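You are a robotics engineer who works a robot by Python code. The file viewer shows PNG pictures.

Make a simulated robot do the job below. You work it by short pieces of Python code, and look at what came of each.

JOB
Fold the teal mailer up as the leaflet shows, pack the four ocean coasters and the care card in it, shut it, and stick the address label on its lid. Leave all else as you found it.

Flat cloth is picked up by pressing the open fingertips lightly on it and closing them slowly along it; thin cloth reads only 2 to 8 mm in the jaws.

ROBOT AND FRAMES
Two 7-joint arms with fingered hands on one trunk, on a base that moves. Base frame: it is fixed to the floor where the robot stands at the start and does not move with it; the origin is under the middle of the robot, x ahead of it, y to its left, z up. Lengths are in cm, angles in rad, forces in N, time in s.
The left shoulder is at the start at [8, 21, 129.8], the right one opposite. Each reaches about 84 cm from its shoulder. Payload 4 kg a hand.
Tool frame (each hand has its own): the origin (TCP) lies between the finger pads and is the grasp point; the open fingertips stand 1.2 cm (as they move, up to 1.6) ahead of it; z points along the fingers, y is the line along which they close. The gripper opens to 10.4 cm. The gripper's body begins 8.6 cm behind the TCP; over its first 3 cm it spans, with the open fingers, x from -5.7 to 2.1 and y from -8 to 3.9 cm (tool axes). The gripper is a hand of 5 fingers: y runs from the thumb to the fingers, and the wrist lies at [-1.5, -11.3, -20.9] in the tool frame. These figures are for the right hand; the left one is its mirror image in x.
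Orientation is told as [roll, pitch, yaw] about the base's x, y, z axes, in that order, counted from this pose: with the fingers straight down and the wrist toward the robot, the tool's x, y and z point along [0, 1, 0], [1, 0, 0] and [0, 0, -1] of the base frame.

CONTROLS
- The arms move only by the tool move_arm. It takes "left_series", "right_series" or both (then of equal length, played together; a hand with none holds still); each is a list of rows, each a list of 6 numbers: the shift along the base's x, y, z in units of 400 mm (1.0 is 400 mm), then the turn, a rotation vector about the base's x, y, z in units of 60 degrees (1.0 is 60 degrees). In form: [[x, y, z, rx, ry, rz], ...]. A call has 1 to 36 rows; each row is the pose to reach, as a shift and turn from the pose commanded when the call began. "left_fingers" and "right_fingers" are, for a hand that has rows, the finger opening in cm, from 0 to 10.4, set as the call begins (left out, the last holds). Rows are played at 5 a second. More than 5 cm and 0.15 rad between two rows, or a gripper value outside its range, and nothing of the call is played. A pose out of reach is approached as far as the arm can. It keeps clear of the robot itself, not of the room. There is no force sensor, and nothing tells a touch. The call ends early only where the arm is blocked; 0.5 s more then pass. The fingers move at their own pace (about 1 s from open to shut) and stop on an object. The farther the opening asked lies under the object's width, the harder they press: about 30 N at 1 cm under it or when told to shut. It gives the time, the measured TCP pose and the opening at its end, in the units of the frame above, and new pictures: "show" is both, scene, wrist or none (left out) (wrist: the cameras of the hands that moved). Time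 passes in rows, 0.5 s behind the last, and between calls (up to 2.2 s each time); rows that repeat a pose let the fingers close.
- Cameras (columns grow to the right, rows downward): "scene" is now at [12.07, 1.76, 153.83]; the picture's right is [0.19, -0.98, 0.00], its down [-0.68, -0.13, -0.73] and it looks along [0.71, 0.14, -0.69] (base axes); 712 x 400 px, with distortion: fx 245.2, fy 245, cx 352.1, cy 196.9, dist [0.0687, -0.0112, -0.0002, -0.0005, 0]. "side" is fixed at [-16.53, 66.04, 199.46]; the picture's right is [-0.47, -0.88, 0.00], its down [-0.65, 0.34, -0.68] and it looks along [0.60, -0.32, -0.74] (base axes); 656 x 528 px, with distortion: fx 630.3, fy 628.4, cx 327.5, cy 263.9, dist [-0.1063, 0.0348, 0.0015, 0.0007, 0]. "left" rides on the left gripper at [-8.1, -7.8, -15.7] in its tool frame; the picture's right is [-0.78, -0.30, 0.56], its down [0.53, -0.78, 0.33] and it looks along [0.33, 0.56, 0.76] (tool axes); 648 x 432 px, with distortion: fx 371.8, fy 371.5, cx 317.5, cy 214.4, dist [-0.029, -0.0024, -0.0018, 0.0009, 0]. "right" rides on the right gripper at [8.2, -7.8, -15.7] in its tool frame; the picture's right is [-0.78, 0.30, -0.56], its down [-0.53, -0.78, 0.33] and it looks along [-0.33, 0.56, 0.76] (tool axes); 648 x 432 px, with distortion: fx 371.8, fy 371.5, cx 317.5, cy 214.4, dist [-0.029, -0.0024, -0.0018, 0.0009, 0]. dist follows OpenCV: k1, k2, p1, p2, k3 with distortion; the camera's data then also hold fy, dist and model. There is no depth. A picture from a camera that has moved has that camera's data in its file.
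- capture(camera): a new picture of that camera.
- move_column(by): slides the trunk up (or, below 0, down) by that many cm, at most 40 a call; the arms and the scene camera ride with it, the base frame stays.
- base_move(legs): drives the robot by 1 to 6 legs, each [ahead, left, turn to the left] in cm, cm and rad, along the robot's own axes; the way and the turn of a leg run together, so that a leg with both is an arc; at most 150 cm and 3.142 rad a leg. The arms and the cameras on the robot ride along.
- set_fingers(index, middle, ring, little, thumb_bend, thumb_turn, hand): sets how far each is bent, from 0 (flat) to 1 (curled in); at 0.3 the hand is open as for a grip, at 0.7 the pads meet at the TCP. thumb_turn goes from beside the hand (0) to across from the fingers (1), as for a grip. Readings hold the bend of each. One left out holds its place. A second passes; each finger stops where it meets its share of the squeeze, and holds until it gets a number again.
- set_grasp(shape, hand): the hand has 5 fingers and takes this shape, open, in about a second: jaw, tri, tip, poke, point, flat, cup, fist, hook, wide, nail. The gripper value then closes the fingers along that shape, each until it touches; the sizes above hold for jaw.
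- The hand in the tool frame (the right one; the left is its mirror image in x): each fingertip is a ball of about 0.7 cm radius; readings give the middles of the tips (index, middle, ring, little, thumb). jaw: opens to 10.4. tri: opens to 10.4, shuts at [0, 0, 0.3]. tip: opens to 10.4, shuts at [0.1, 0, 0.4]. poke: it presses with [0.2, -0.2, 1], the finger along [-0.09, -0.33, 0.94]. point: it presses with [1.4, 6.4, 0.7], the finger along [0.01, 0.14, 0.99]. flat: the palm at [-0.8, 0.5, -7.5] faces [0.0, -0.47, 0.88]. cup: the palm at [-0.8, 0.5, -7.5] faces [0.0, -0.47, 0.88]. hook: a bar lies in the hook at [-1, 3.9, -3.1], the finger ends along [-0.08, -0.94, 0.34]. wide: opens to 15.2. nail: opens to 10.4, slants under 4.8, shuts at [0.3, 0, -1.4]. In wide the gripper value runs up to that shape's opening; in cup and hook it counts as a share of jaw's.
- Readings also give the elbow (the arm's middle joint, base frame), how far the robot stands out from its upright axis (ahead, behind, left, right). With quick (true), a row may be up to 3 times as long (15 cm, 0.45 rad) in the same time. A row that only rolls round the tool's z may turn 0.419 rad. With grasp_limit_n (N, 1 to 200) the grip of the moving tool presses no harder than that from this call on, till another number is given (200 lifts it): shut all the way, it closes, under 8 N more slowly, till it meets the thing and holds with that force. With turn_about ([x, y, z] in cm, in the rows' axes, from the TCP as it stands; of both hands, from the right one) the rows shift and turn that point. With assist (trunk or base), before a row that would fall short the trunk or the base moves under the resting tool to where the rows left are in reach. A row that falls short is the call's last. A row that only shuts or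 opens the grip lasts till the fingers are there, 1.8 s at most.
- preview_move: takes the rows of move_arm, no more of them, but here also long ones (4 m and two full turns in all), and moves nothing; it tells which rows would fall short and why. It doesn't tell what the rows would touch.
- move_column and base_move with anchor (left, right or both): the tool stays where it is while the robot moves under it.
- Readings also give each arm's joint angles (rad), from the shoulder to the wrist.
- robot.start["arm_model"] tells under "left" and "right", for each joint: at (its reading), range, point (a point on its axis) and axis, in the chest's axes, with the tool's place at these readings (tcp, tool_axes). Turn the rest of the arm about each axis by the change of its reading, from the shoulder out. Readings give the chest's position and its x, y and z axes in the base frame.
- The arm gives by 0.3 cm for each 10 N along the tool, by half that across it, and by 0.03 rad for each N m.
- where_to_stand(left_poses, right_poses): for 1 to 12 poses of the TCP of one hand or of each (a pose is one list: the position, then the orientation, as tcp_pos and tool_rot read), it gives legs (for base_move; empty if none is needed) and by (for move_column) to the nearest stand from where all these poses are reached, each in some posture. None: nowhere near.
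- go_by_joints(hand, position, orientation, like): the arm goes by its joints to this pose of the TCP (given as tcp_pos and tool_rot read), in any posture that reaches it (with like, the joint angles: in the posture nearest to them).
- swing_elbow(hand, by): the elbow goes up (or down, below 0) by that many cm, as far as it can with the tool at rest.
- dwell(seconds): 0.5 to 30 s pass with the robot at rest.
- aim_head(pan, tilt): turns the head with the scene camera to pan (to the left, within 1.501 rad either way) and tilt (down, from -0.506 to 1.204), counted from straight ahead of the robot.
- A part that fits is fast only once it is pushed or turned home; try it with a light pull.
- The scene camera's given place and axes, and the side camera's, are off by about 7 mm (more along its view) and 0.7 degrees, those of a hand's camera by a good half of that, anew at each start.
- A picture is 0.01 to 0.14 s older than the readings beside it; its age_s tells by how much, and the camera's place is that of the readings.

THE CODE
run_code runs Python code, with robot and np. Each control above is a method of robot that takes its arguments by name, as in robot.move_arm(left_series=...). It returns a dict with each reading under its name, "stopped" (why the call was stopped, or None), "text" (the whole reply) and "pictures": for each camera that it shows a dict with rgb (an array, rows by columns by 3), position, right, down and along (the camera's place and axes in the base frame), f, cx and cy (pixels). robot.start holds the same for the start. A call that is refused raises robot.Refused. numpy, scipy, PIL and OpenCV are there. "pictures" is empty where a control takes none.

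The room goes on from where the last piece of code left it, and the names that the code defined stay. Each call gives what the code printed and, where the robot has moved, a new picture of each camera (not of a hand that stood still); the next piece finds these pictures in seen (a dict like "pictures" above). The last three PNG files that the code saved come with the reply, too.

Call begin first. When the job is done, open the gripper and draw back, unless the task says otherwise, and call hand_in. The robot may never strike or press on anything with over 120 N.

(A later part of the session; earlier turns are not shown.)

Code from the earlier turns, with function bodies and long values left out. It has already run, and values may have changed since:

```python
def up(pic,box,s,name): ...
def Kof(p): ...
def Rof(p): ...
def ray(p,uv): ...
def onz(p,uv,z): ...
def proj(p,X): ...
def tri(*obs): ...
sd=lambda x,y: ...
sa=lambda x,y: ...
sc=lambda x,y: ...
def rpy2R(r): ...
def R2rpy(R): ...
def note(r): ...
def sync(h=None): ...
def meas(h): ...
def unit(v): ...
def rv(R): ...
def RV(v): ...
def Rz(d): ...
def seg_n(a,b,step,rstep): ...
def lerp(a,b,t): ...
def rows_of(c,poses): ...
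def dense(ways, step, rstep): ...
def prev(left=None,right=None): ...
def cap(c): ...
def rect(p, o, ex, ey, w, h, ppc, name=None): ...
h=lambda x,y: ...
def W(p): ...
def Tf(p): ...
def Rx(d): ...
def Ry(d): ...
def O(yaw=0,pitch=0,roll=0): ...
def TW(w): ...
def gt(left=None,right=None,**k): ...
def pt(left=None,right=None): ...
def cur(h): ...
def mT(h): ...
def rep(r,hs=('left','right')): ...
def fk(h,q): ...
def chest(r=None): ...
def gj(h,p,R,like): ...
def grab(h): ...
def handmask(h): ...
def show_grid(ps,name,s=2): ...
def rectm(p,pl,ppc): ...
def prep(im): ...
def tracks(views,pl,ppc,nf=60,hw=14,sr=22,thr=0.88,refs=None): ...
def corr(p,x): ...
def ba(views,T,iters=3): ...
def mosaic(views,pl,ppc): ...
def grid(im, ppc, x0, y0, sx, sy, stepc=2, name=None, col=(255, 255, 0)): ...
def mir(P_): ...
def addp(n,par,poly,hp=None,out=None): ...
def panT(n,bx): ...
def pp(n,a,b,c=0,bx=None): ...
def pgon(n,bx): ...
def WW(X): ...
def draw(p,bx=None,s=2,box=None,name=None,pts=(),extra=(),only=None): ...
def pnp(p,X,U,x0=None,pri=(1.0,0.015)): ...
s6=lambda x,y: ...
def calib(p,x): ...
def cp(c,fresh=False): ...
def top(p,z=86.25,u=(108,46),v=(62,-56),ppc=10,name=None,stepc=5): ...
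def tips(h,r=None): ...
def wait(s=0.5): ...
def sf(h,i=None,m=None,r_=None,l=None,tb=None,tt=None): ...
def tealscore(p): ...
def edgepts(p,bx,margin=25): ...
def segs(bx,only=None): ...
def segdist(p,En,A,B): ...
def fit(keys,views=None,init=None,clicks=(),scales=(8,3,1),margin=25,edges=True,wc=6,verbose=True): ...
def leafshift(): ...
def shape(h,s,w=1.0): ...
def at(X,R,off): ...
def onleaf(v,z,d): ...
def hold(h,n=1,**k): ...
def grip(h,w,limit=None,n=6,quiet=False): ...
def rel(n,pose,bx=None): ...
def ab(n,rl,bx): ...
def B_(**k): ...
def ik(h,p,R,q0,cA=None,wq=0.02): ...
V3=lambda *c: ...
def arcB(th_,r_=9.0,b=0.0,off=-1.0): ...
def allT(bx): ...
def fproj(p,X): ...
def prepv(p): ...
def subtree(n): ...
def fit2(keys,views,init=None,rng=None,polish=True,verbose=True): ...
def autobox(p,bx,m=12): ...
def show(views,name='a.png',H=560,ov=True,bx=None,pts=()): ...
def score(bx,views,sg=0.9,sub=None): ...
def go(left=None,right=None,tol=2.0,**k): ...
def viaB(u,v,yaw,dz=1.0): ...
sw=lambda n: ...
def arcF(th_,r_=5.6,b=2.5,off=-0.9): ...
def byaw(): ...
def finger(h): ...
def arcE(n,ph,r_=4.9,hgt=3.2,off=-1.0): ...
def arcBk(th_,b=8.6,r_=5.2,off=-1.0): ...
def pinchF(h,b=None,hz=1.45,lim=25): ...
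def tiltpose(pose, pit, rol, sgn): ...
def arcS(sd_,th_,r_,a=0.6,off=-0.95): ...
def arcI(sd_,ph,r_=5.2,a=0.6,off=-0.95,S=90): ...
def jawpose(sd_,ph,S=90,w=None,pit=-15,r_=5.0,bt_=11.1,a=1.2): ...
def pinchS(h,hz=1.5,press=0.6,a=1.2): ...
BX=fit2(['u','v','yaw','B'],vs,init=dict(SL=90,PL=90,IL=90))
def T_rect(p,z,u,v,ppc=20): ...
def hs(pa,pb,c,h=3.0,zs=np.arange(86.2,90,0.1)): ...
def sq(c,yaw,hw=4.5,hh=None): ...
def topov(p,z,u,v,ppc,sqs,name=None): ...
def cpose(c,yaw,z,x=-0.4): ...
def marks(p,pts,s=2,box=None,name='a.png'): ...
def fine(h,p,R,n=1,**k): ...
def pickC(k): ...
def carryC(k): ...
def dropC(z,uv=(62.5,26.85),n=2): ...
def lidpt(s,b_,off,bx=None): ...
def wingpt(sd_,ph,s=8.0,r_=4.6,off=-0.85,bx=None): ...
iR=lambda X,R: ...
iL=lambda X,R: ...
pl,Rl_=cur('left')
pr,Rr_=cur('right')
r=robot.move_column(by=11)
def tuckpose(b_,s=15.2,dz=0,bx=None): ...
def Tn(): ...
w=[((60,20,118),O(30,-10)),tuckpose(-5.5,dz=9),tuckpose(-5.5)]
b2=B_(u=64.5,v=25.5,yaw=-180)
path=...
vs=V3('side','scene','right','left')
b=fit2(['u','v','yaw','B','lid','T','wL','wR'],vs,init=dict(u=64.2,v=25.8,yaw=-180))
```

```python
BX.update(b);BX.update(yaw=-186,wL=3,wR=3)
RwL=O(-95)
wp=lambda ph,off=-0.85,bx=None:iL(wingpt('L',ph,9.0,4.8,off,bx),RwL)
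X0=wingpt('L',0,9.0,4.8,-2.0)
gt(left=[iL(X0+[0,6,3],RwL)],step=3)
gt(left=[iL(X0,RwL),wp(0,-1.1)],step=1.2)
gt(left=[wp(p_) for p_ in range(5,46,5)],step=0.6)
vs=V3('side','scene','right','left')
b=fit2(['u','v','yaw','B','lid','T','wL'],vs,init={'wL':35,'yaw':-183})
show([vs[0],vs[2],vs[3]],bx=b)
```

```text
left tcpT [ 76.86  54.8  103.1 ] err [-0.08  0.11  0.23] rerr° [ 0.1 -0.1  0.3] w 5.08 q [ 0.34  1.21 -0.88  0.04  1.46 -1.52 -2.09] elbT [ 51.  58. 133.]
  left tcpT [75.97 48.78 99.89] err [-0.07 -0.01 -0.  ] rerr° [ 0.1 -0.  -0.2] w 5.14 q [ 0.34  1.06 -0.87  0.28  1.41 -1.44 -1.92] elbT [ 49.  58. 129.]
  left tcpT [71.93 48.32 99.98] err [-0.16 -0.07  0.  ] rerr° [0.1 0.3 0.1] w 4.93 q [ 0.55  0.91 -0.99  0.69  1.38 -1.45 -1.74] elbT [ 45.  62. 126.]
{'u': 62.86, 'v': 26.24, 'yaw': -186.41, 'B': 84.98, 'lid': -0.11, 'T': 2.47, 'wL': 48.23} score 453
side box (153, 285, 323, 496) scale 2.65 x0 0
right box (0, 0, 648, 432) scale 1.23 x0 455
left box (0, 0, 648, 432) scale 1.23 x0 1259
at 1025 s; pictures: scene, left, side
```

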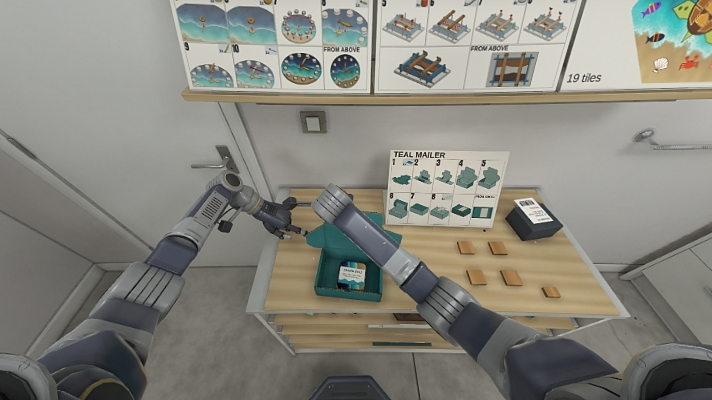

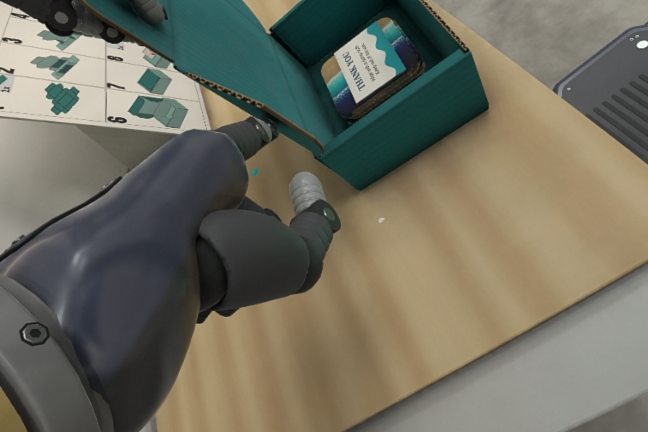

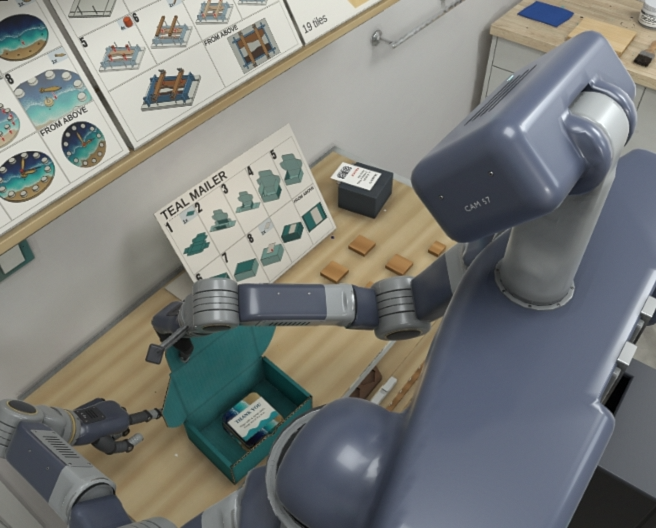

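```python
BX.update(b)
print(wingpt('L',48,9,4.8),tips('left')[0])
gt(left=[wp(p_) for p_ in range(52,93,5)],step=0.6)
vs=V3('side','scene','right','left')
b=fit2(['u','v','yaw','B','lid','T','wL'],vs,init={'wL':90})
show([vs[0],vs[3]],bx=b)
a=draw(vs[2],b,s=1.5,name='b.png')
print(wingpt('L',b['wL'],9,4.8,bx=b),tips('left')[0])
```

```text
[ 69.43  38.68 102.65] [ 69.41  38.91 102.45]
  left tcpT [ 69.12  45.27 100.31] err [-0.19  0.02 -0.01] rerr° [ 0.1  0.1 -0.1] w 4.69 q [ 0.62  0.81 -1.02  0.92  1.32 -1.45 -1.61] elbT [ 42.  62. 123.]
{'u': 63.49, 'v': 26.51, 'yaw': -188.63, 'B': 86.71, 'lid': 0.58, 'T': 0.23, 'wL': 100.81} score 463
side box (152, 287, 320, 495) scale 2.69 x0 0
left box (0, 0, 648, 432) scale 1.23 x0 456
[ 67.5   35.19 102.66] [ 67.37  36.1  102.27]
at 1028 s; pictures: scene, left, side, a.png, b.png
```

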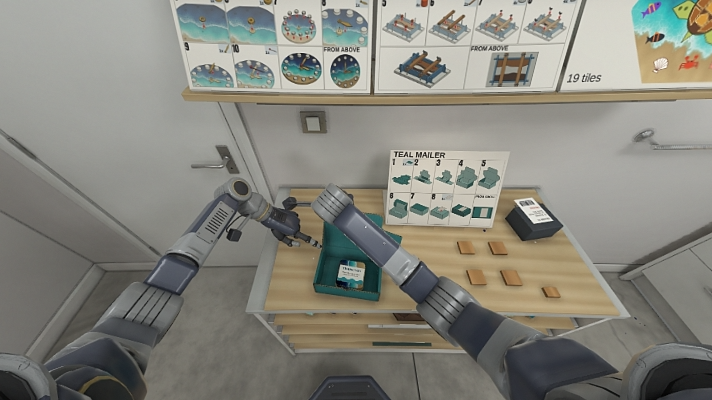

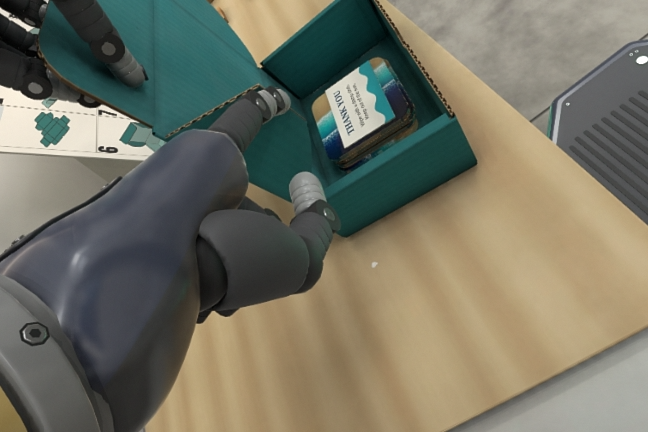

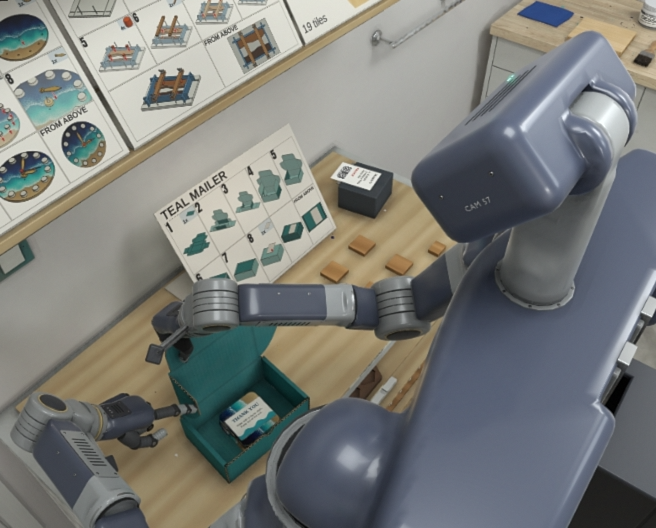

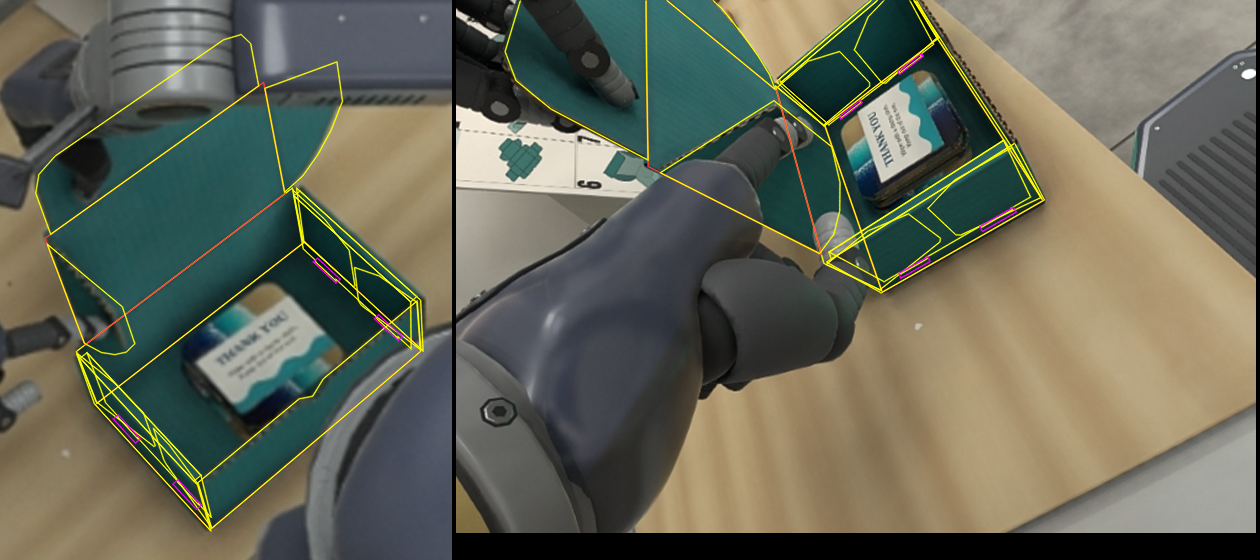

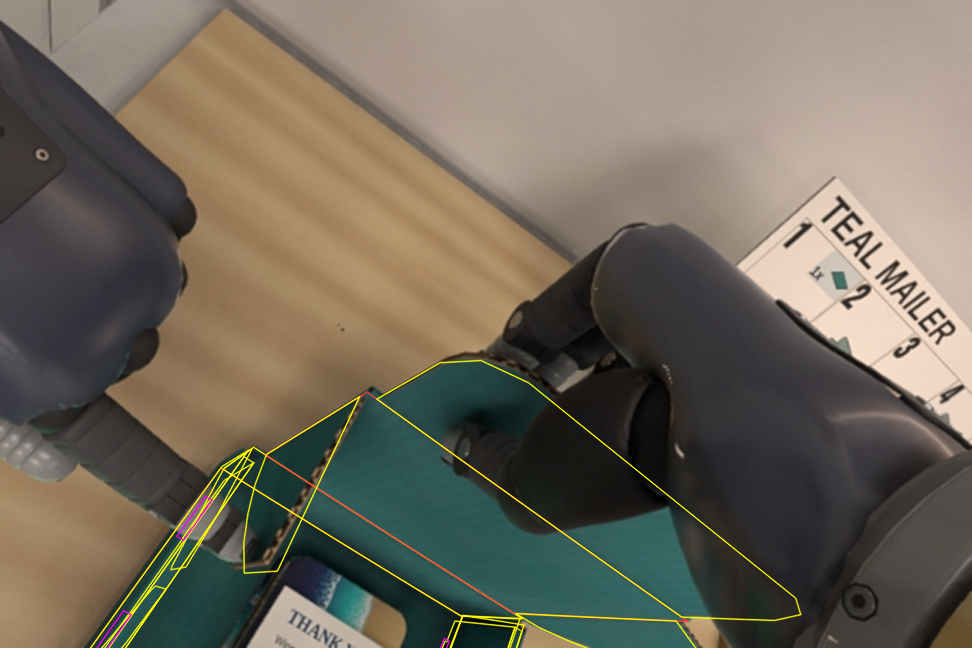

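```python
gt(left=[wp(p_,-1.0) for p_ in (80,65,50)]+[iL(wingpt('L',45,9,4.8,-1.2)+[0,6,2],RwL)],step=1.0)
BX.update(b);BX['yaw']=-187.5
grip('right',4.0,limit=200,quiet=True)
p,R=cur('right');gt(right=[(p+[0,0,9],R),((60,10,118),O(30,-10)),((58,0,112),O(60,-5))],step=3)
vs=V3('side','scene','right','left')
b=fit2(['u','v','yaw','B','lid','T','wL','wR'],vs,init={'wL':58},rng={'wL':(40,90)})
show([vs[0],vs[1],vs[3]],bx=b,H=500)
```

```text
left tcpT [ 71.83  54.55 102.02] err [-0.14  0.02 -0.09] rerr° [ 0.   0.1 -0.2] w 5.02 q [ 0.63  0.97 -0.96  0.63  1.39 -1.55 -1.84] elbT [ 44.  63. 127.]
  right tcpT [ 58.02   0.06 112.02] err [0.02 0.06 0.02] rerr° [ 0.1 -0.2 -0.1] w 4.03 q [ 0.9   0.31 -0.37  1.78  0.92 -1.91 -1.19] elbT [ 30.  -0. 116.]
{'u': 63.14, 'v': 27.79, 'yaw': -195.29, 'B': 85.93, 'lid': 1.32, 'T': 0.01, 'wL': 54.4, 'wR': 5.45} score 637
side box (149, 292, 318, 499) scale 2.42 x0 0
scene box (294, 196, 411, 317) scale 4.13 x0 413
left box (0, 0, 648, 432) scale 1.16 x0 901
at 1039 s; pictures: scene, right, left, side, a.png
```

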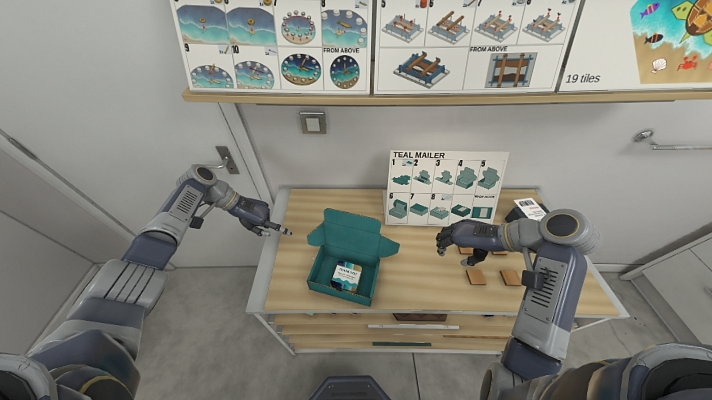

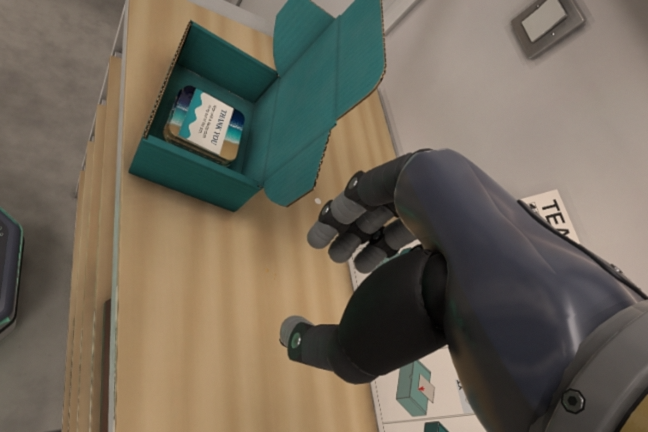

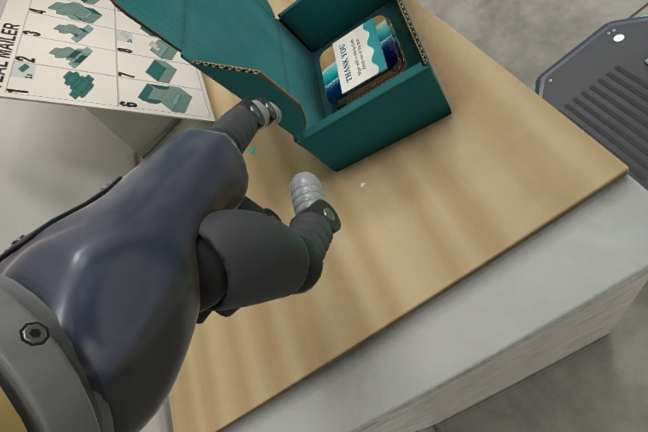

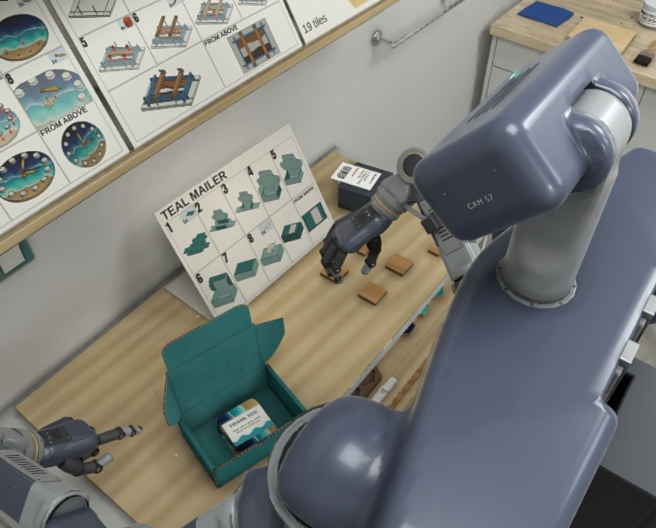

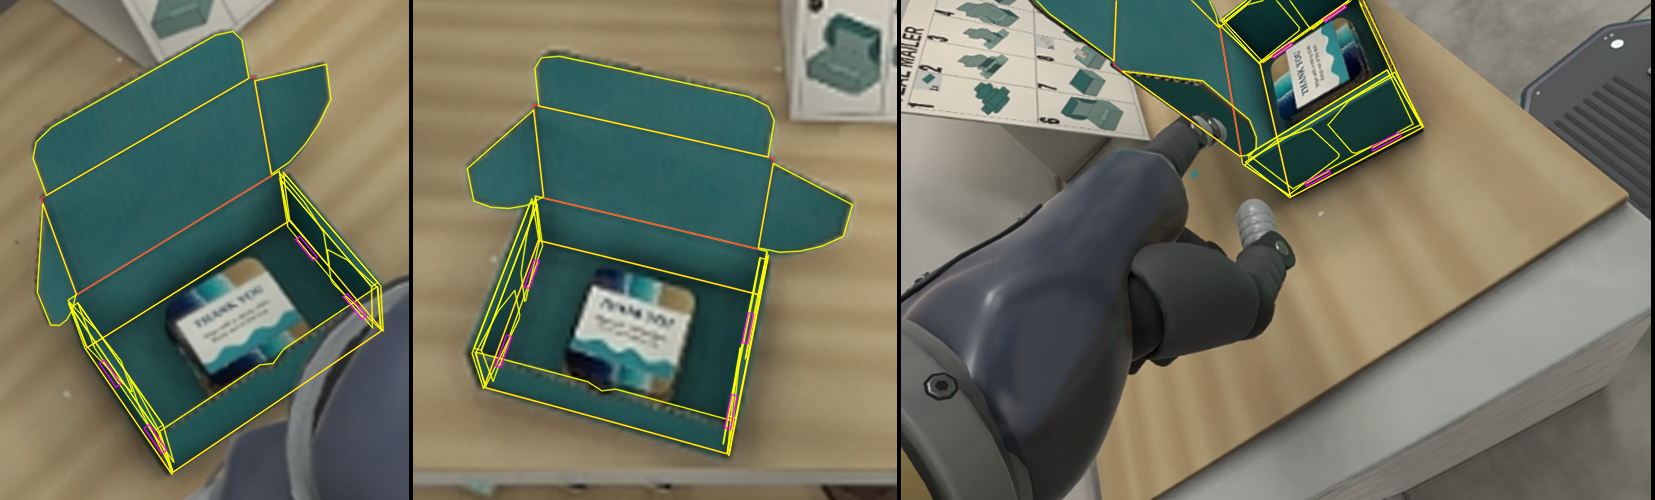

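```python
BX.update(b)
pl,Rl_=cur('left')
gt(left=[(pl+[-6,3,10],O(-70)),((58,48,118),O(-30,-10))],step=3)
shape('left','jaw');grip('left',4.0,limit=200,quiet=True)
finger('right')
gt(left=[((62,32,119),O(-20,-5)),tuckpose(5.5,dz=9)],step=3)
gt(left=[tuckpose(5.5)],step=1.5)
grip('left',0,limit=25,n=6)
path=[tuckpose(5.5,bx=B_(u=BX['u']+t*(63.2-BX['u']),v=BX['v']+t*(27-BX['v']),yaw=BX['yaw']+t*(-186-BX['yaw']))) for t in np.linspace(0,1,6)[1:]]
gt(left=path,step=0.6,rstep=0.04)
vs=V3('side','scene','right','left')
b=fit2(['u','v','yaw','B','lid','T','wR'],vs,init=dict(u=63.2,v=27,yaw=-182))
show([vs[0],vs[1],vs[2]],bx=b,H=500)
```

```text
left tcpT [ 57.77  47.87 118.26] err [-0.23 -0.13  0.26] rerr° [0.  0.1 0.2] w 4.97 q [ 1.41  0.21 -1.08  2.22  0.73 -1.61 -0.5 ] elbT [ 25.  53. 115.]
[0.0, 1.0, 1.0, 1.0, 0.99, 0.87] [[1.22, 9.71, -2.6], [-1.02, -0.68, -5.72], [-2.45, -0.97, -6.33], [-3.7, -0.93, -6.71], [1.76, 3.2, -2.68]]
  left tcpT [ 69.36  20.51 117.8 ] err [0.02 0.11 0.19] rerr° [0.1 0.3 0.2] w 4.01 q [ 0.01  0.89 -0.97  1.53  0.31 -1.54  0.76] elbT [ 48.  50. 125.]
  left tcpT [ 69.35  20.4  108.56] err [ 0.01  0.01 -0.05] rerr° [0.  0.2 0.2] w 4.01 q [ 0.05  0.73 -1.07  1.42  0.19 -1.31  0.78] elbT [ 45.  51. 122.]
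  left tcpT [ 69.28  20.51 108.67] err [-0.06  0.12  0.06] rerr° [-0.   0.3  0. ] w 0.03 q [ 0.05  0.73 -1.07  1.42  0.19 -1.31  0.78] elbT [ 45.  51. 122.]
  left tcpT [ 70.42  20.77 108.56] err [-0.09  0.07 -0.05] rerr° [-0.1  0.4 -0.2] w 0.0 q [-0.01  0.75 -1.03  1.37  0.13 -1.37  0.93] elbT [ 45.  49. 122.]
{'u': 62.42, 'v': 25.79, 'yaw': -176.73, 'B': 86.81, 'lid': 0.68, 'T': 1.14, 'wR': 4.69} score 460
side box (160, 288, 323, 497) scale 2.39 x0 0
scene box (294, 202, 410, 314) scale 4.46 x0 394
right box (0, 0, 648, 432) scale 1.16 x0 916
at 1062 s; pictures: scene, right, left, side, a.png
```

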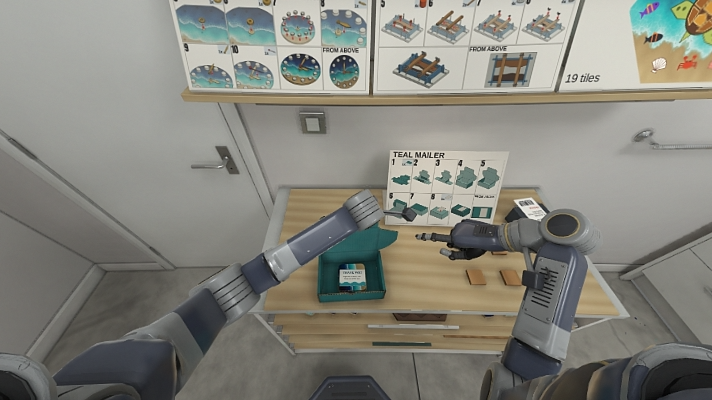

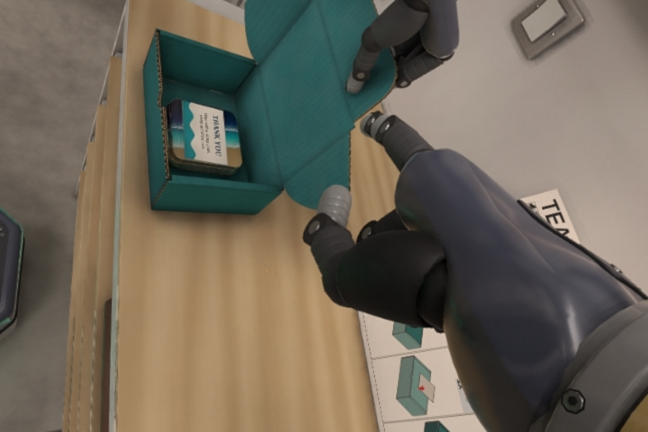

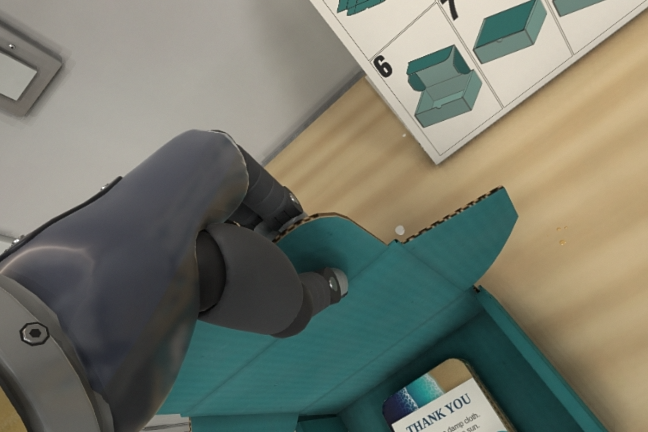

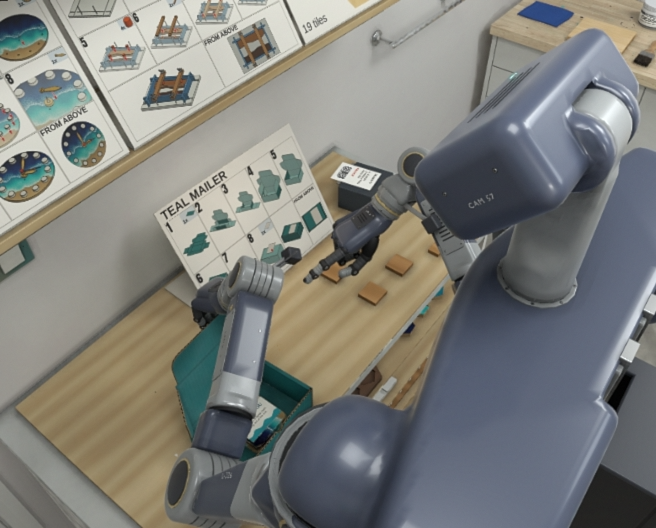

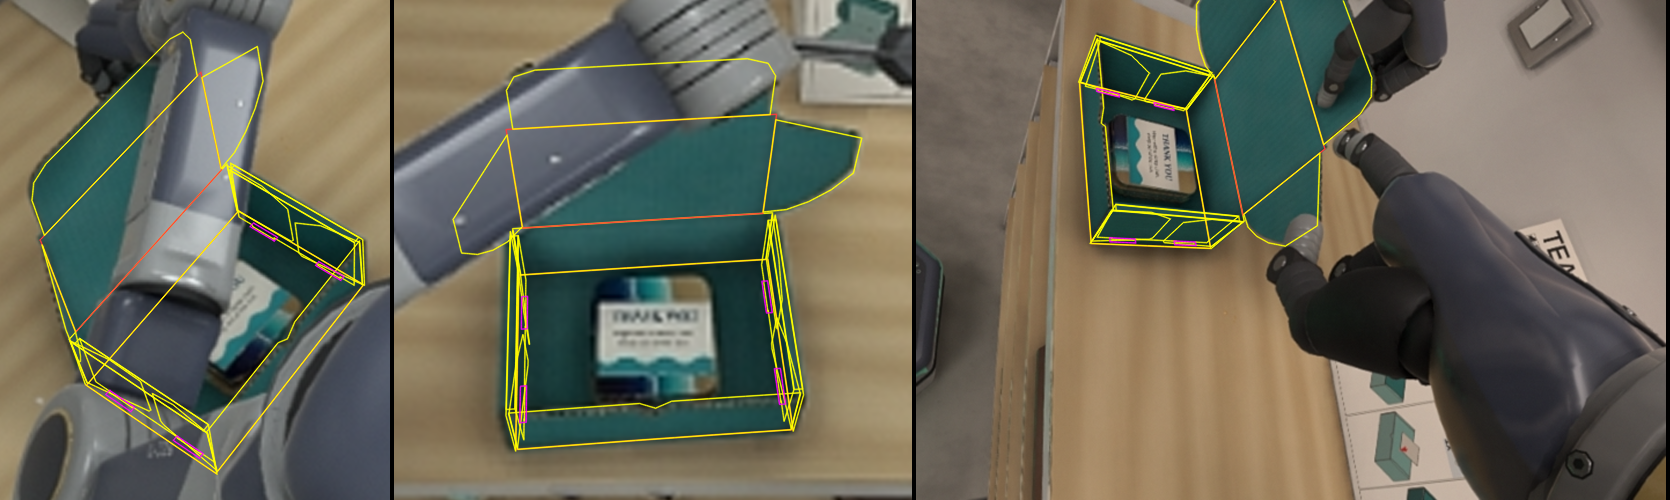

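```python
BX.update(b)
RwR=O(93)
wq=lambda ph,off=-0.85,bx=None:iR(wingpt('R',ph,9.0,4.8,off,bx),RwR)
X0=wingpt('R',2,9.0,4.8,-2.0)
gt(right=[iR(X0+[-3,-9,6],O(80)),iR(X0+[0,-5,2],RwR)],step=3)
gt(right=[iR(X0,RwR),wq(2,-1.1)],step=1.2)
gt(right=[wq(p_) for p_ in range(5,46,5)],step=0.6)
vs=V3('side','scene','right','left')
b=fit2(['u','v','yaw','B','lid','T','wR'],vs,init={'wR':45});BX.update(b)
assert 30<b['wR']<60 and abs(b['yaw']+177)<6
gt(right=[wq(p_) for p_ in range(52,93,5)],step=0.6)
vs=V3('side','scene','right','left')
b=fit2(['u','v','yaw','B','lid','T'],vs,init={'wR':92})
show([vs[2],vs[3]],bx=b,H=500)
```

```text
right tcpT [ 74.02  -2.31 102.1 ] err [-0.24  0.04  0.13] rerr° [ 0.2  0.2 -0. ] w 5.07 q [ 0.46  1.01 -0.46  0.4   1.   -1.61 -1.96] elbT [ 47.  -6. 127.]
  right tcpT [ 73.08   2.78 100.16] err [-0.27  0.14  0.15] rerr° [ 0.1  0.2 -0.1] w 5.07 q [ 0.42  0.88 -0.46  0.56  0.98 -1.57 -1.85] elbT [ 45.  -4. 124.]
  right tcpT [ 69.36   3.29 100.33] err [-0.23  0.03  0.16] rerr° [ 0.   0.4 -0.4] w 5.23 q [ 0.52  0.73 -0.52  0.85  0.97 -1.64 -1.75] elbT [ 41.  -4. 121.]
{'u': 61.72, 'v': 26.43, 'yaw': -181.37, 'B': 84.99, 'lid': -0.84, 'T': 2.68, 'wR': 36.97} score 419
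  right tcpT [ 66.47   7.1  100.57] err [-0.17  0.25  0.08] rerr° [0.3 0.2 0.2] w 5.29 q [ 0.53  0.59 -0.53  1.07  0.94 -1.66 -1.66] elbT [ 38.  -3. 119.]
{'u': 62.33, 'v': 26.45, 'yaw': -179.93, 'B': 85.9, 'lid': 1.0, 'T': 0.97} score 414
right box (0, 0, 648, 432) scale 1.16 x0 0
left box (0, 0, 648, 432) scale 1.16 x0 754
at 1071 s; pictures: scene, right, side, a.png
```

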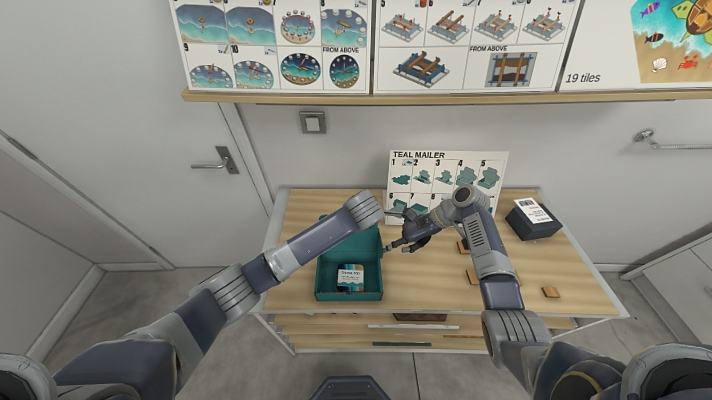

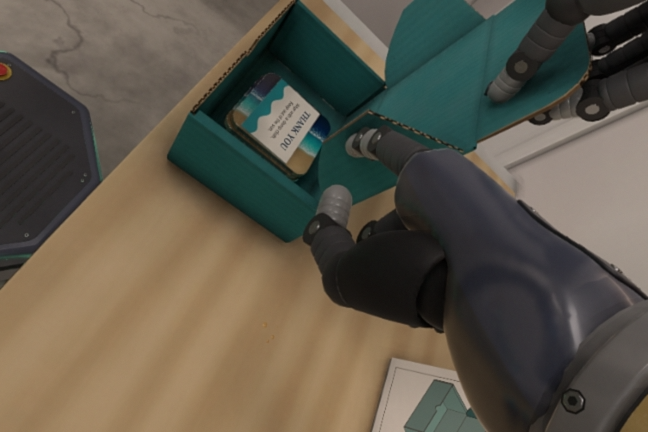

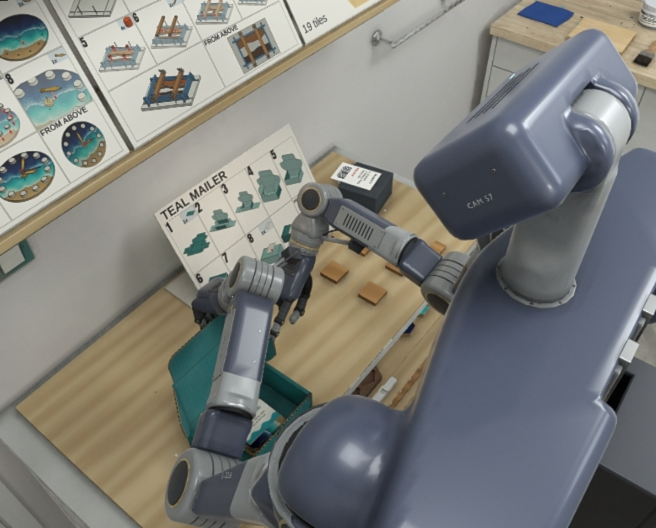

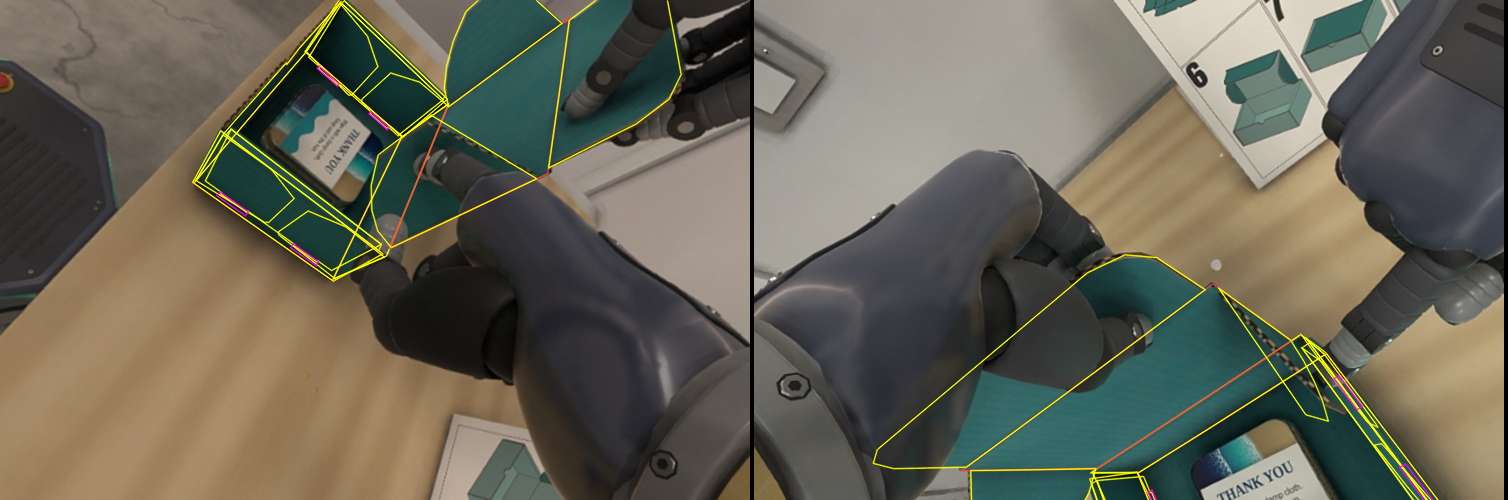

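```python
gt(right=[wq(p_) for p_ in (96,100)],step=0.5)
v=V3('left')[0];draw(v,B_(**{**b,'wR':92}),s=2,box=(300,150,648,432),name='b.png')
gt(right=[wq(p_,-1.0) for p_ in (80,65,50)]+[iR(wingpt('R',45,9,4.8,-1.2)+[0,-6,2],RwR)],step=1.0)
BX.update(b)
# pre-turn so that the release leaves it square
p,R=cur('left');gt(left=[(p,Rz(-6)@R)],rstep=0.04)
grip('left',4.0,limit=200,quiet=True)
p,R=cur('left');gt(left=[(p+[0,0,9],R),((60,40,118),O(-30,-10)),((54,50,112),O(-45,-10))],step=3)
finger('left')
vs=V3('side','scene','right','left')
b=fit2(['u','v','yaw','B','lid','T','wL','wR'],vs,init={'wR':54},rng={'wR':(40,90)})
show([vs[0],vs[1],vs[3]],bx=b,H=500)
```

```text
right tcpT [ 66.47   7.64 100.56] err [-0.14  0.11  0.07] rerr° [0.3 0.2 0. ] w 5.32 q [ 0.52  0.59 -0.53  1.07  0.93 -1.66 -1.64] elbT [ 38.  -2. 119.]
  right tcpT [ 68.63  -2.61 102.26] err [-0.19  0.16  0.  ] rerr° [ 0.3  0.2 -0.1] w 5.02 q [ 0.62  0.78 -0.48  0.82  0.95 -1.74 -1.85] elbT [ 41.  -7. 122.]
  left tcpT [ 70.35  20.59 108.7 ] err [-0.17 -0.11  0.09] rerr° [0.2 0.4 0.1] w 0.0 q [ 0.02  0.74 -1.04  1.39  0.17 -1.33  0.83] elbT [ 45.  50. 122.]
  left tcpT [ 54.    50.07 112.02] err [-0.    0.07  0.02] rerr° [0.1 0.3 0.1] w 3.95 q [ 1.64 -0.01 -1.    2.07  0.83 -1.81 -1.11] elbT [ 24.  46. 115.]
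[0.01, 1.0, 1.0, 1.0, 0.98, 0.87] [[-1.25, 9.61, -2.43], [0.91, -0.69, -5.7], [2.52, -0.88, -6.18], [3.72, -0.92, -6.7], [-1.72, 3.0, -2.7]]
{'u': 62.42, 'v': 26.2, 'yaw': -181.46, 'B': 84.91, 'lid': 2.46, 'T': 2.95, 'wL': 56.19, 'wR': 69.28} score 596
side box (157, 289, 323, 498) scale 2.39 x0 0
scene box (295, 202, 400, 312) scale 4.55 x0 401
left box (0, 0, 648, 432) scale 1.16 x0 883
at 1089 s; pictures: scene, right, left, side, b.png, a.png
```

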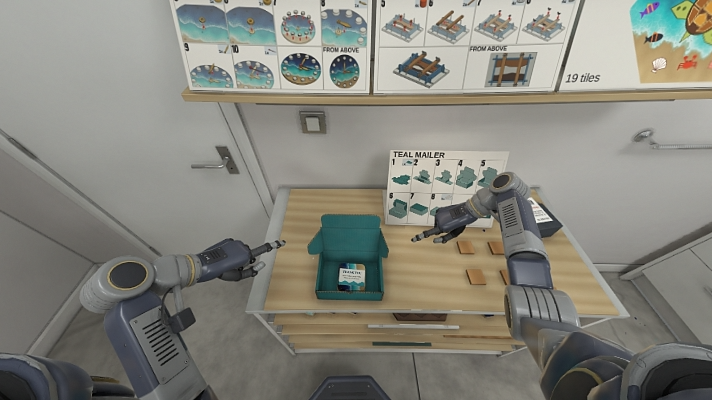

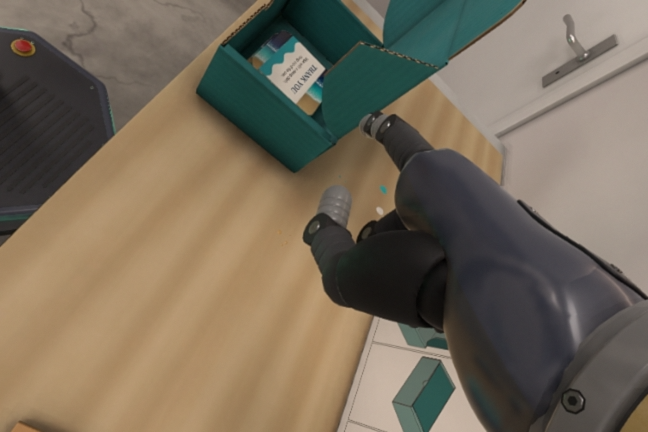

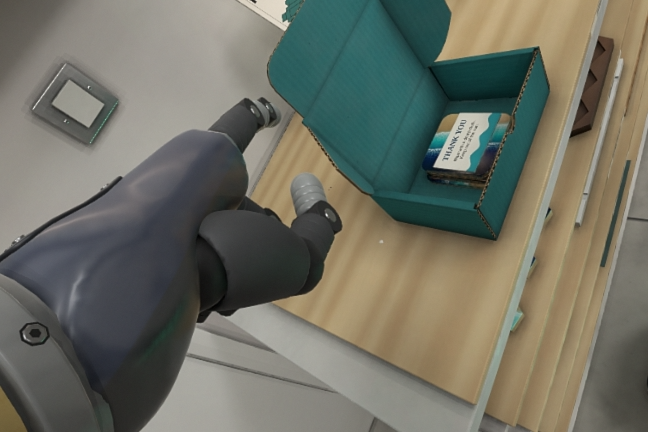

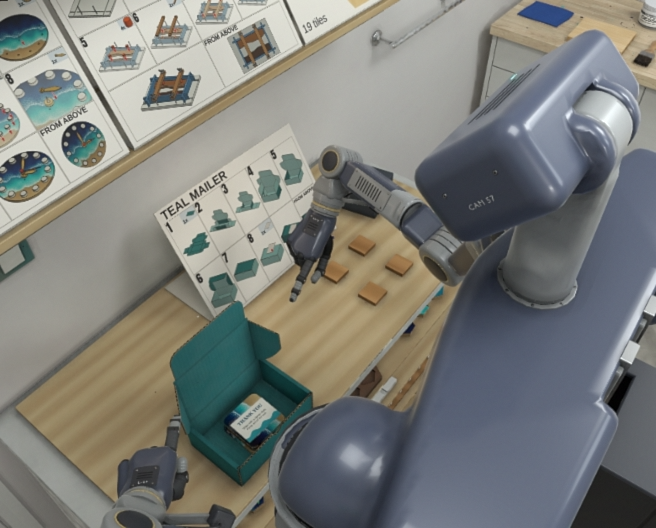

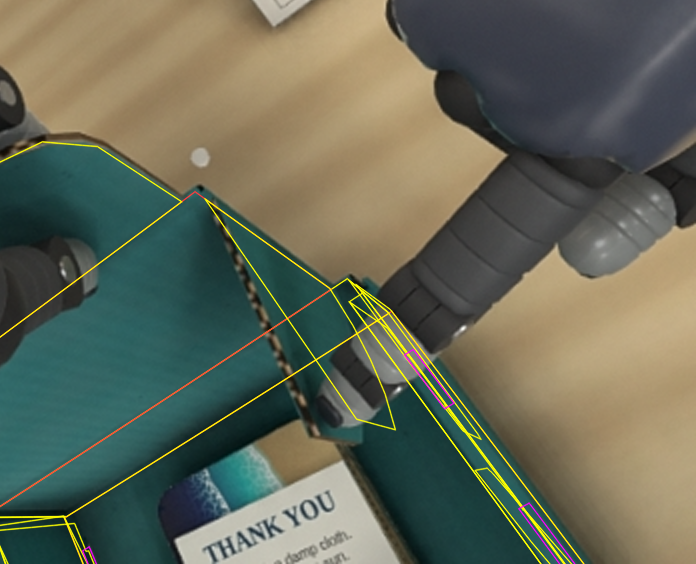

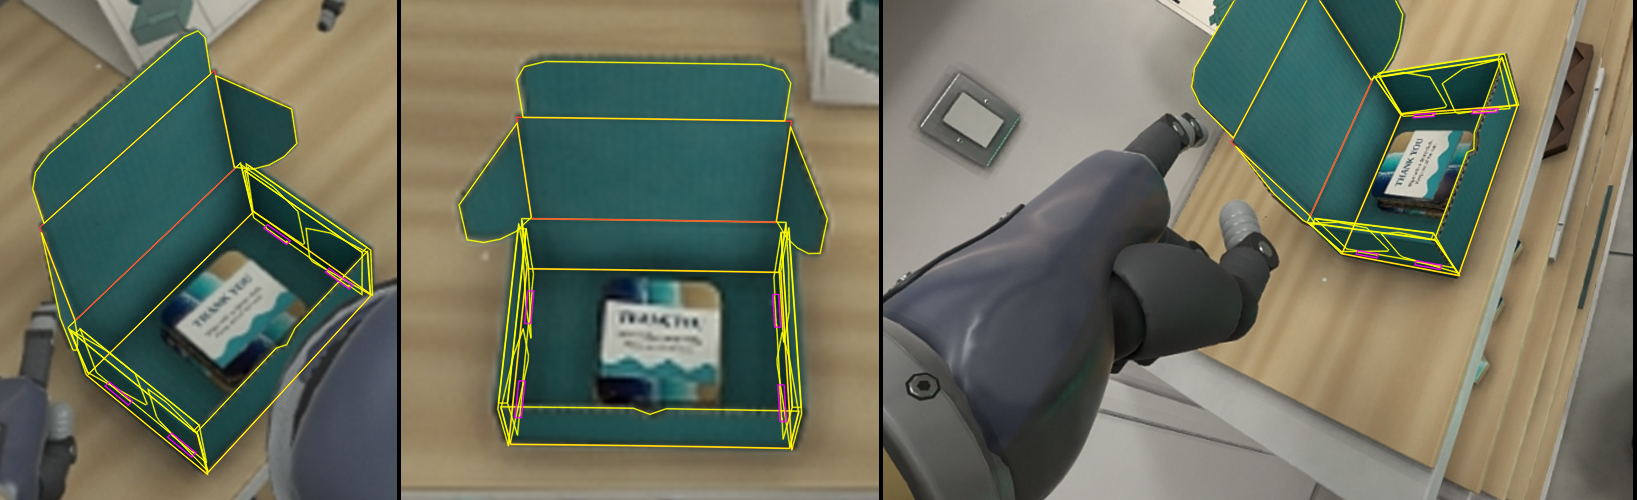

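```python
BX.update(b);BX['T']=1.5
def tuckpt(T,r_=5.5,b_=0,off=-0.8,bx=None):
    bb=dict(bx or BX);bb['T']=T;return pp('T',-26.75-r_,b_,off,bb)
RfL=O(-22,-33)
Rt=lambda T:O(95,12*min(1,max(0,(T-20)/60)))
Ts=list(range(5,101,5))
Lp=[iL(lidpt(11.8-1.3*T/100,0,0.75),RfL) for T in Ts]
Rp_=[iR(tuckpt(T,5.7-0.6*T/100),Rt(T)) for T in Ts]
X0=tuckpt(0,5.7,0,-2.0)
Lw=[iL((58,34,109),O(-30,-20)),iL(lidpt(11.8,0,4),RfL),iL(lidpt(11.8,0,0.75),RfL)]
Rw_=[iR(X0+[0,-17,3],Rt(0)),iR(X0+[0,-8,2],Rt(0)),iR(X0,Rt(0))]
pt(left=Lw+Lp[3::4],right=Rw_+Rp_[3::4])
print(X0,lidpt(11.8,0,0.75))
```

```text
every row is in reach
left fingertips at the last pose, as now bent (base frame): [[51.3, 53.4, 103.9], [40.8, 54.8, 101.0], [40.3, 56.4, 101.3], [39.9, 57.6, 101.7], [45.7, 52.4, 100.5]]
right fingertips at the last pose, as now bent (base frame): [[47.4, 51.7, 106.7], [54.1, 44.7, 112.0], [55.5, 45.3, 112.6], [56.4, 46.1, 113.0], [50.1, 46.0, 108.3]]
[ 72.6   25.94 111.96] [ 69.54  26.02 105.24]
at 1089 s; pictures: scene, side
```

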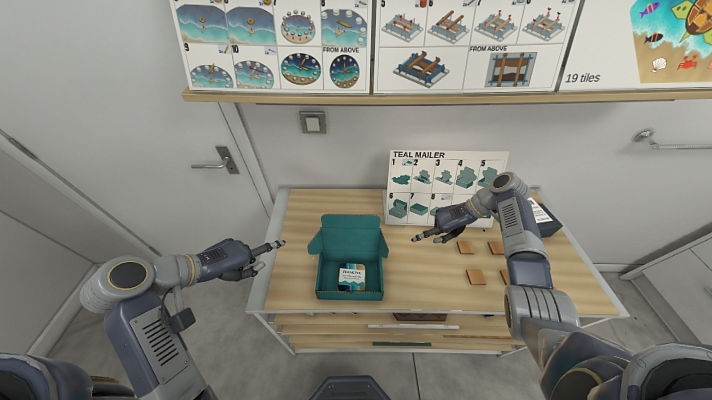

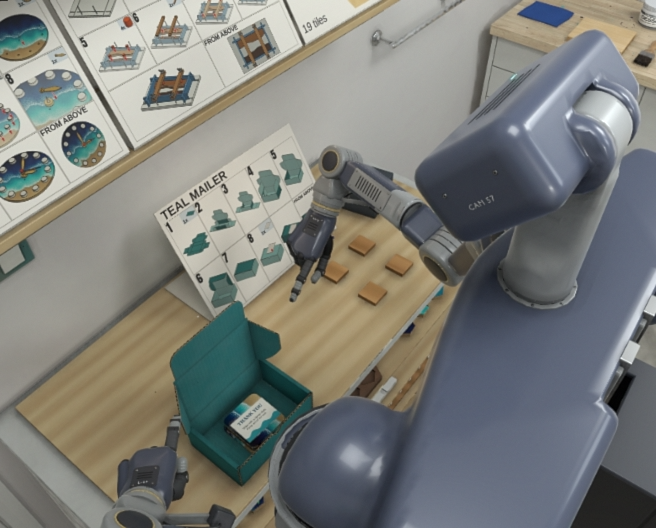

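```python
Rt=lambda T:O(100,8+6*min(1,max(0,(T-20)/60)))
Rp_=[iR(tuckpt(T,5.7-0.6*T/100),Rt(T)) for T in Ts]
Rw_=[iR(X0+[0,-17,3],Rt(0)),iR(X0+[0.5,-8,2],Rt(0)),iR(X0,Rt(0))]
pt(left=Lw+Lp[3::4],right=Rw_+Rp_[3::4])
gt(left=Lw[:2],right=Rw_[:2],step=3)
gt(left=[Lw[2]]*2,right=[Rw_[2],iR(tuckpt(1,5.7,0,-0.9),Rt(0))],step=1.2)
print(tips('left')[0],tips('right')[0])
gt(left=Lp[:9],right=Rp_[:9],step=0.6)
vs=V3('side','scene','right','left')
b=fit2(['u','v','yaw','B','lid','T'],vs,init={'T':42})
show([vs[0],vs[1],vs[3]],bx=b,H=500)
```

```text
every row is in reach
left fingertips at the last pose, as now bent (base frame): [[51.3, 53.4, 103.9], [40.8, 54.8, 101.0], [40.3, 56.4, 101.3], [39.9, 57.6, 101.7], [45.7, 52.4, 100.5]]
right fingertips at the last pose, as now bent (base frame): [[47.4, 51.7, 106.7], [54.6, 45.5, 112.3], [55.9, 46.3, 113.0], [56.7, 47.1, 113.3], [50.6, 46.3, 108.5]]
  left tcpT [60.21 29.79 97.96] err [-0.3   0.05 -0.08] rerr° [0.1 0.4 0. ] w 5.07 q [ 1.49 -0.89 -0.62  1.57  1.   -0.93 -2.17] elbT [ 23.  24. 127.]
  right tcpT [ 75.81   8.56 112.99] err [-0.21  0.14  0.04] rerr° [0.1 0.1 0.2] w 5.02 q [ 0.29  1.05 -0.53  0.78  0.98 -1.77 -1.57] elbT [ 49.  -3. 128.]
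  left tcpT [63.57 29.66 97.91] err [-0.18 -0.    0.02] rerr° [0.  0.4 0. ] w 5.03 q [ 1.54 -0.82 -0.76  1.5   0.97 -0.85 -2.09] elbT [ 23.  25. 125.]
  right tcpT [ 74.28  16.5  111.28] err [-0.04  0.05  0.26] rerr° [-0.1  0.  -0. ] w 5.04 q [ 0.17  0.96 -0.54  0.89  0.95 -1.7  -1.42] elbT [ 49.   1. 126.]
[ 69.52  26.05 105.1 ] [ 71.48  26.02 112.32]
  left tcpT [63.35 29.8  97.29] err [-0.37  0.14 -0.02] rerr° [ 0.2 -0.1 -0.3] w 5.43 q [ 1.53 -0.81 -0.75  1.48  1.   -0.85 -2.12] elbT [ 23.  25. 125.]
  right tcpT [ 70.06  16.74 110.61] err [-0.14  0.22  0.28] rerr° [ 0.6  0.1 -0.4] w 5.17 q [ 0.22  0.83 -0.57  1.13  0.9  -1.75 -1.32] elbT [ 46.   0. 123.]
{'u': 64.85, 'v': 26.12, 'yaw': -177.76, 'B': 87.24, 'lid': 10.47, 'T': 31.32} score 442
side box (162, 302, 313, 491) scale 2.65 x0 0
scene box (295, 215, 399, 305) scale 5.56 x0 404
left box (0, 0, 648, 432) scale 1.16 x0 986
at 1097 s; pictures: scene, right, left, side, a.png
```

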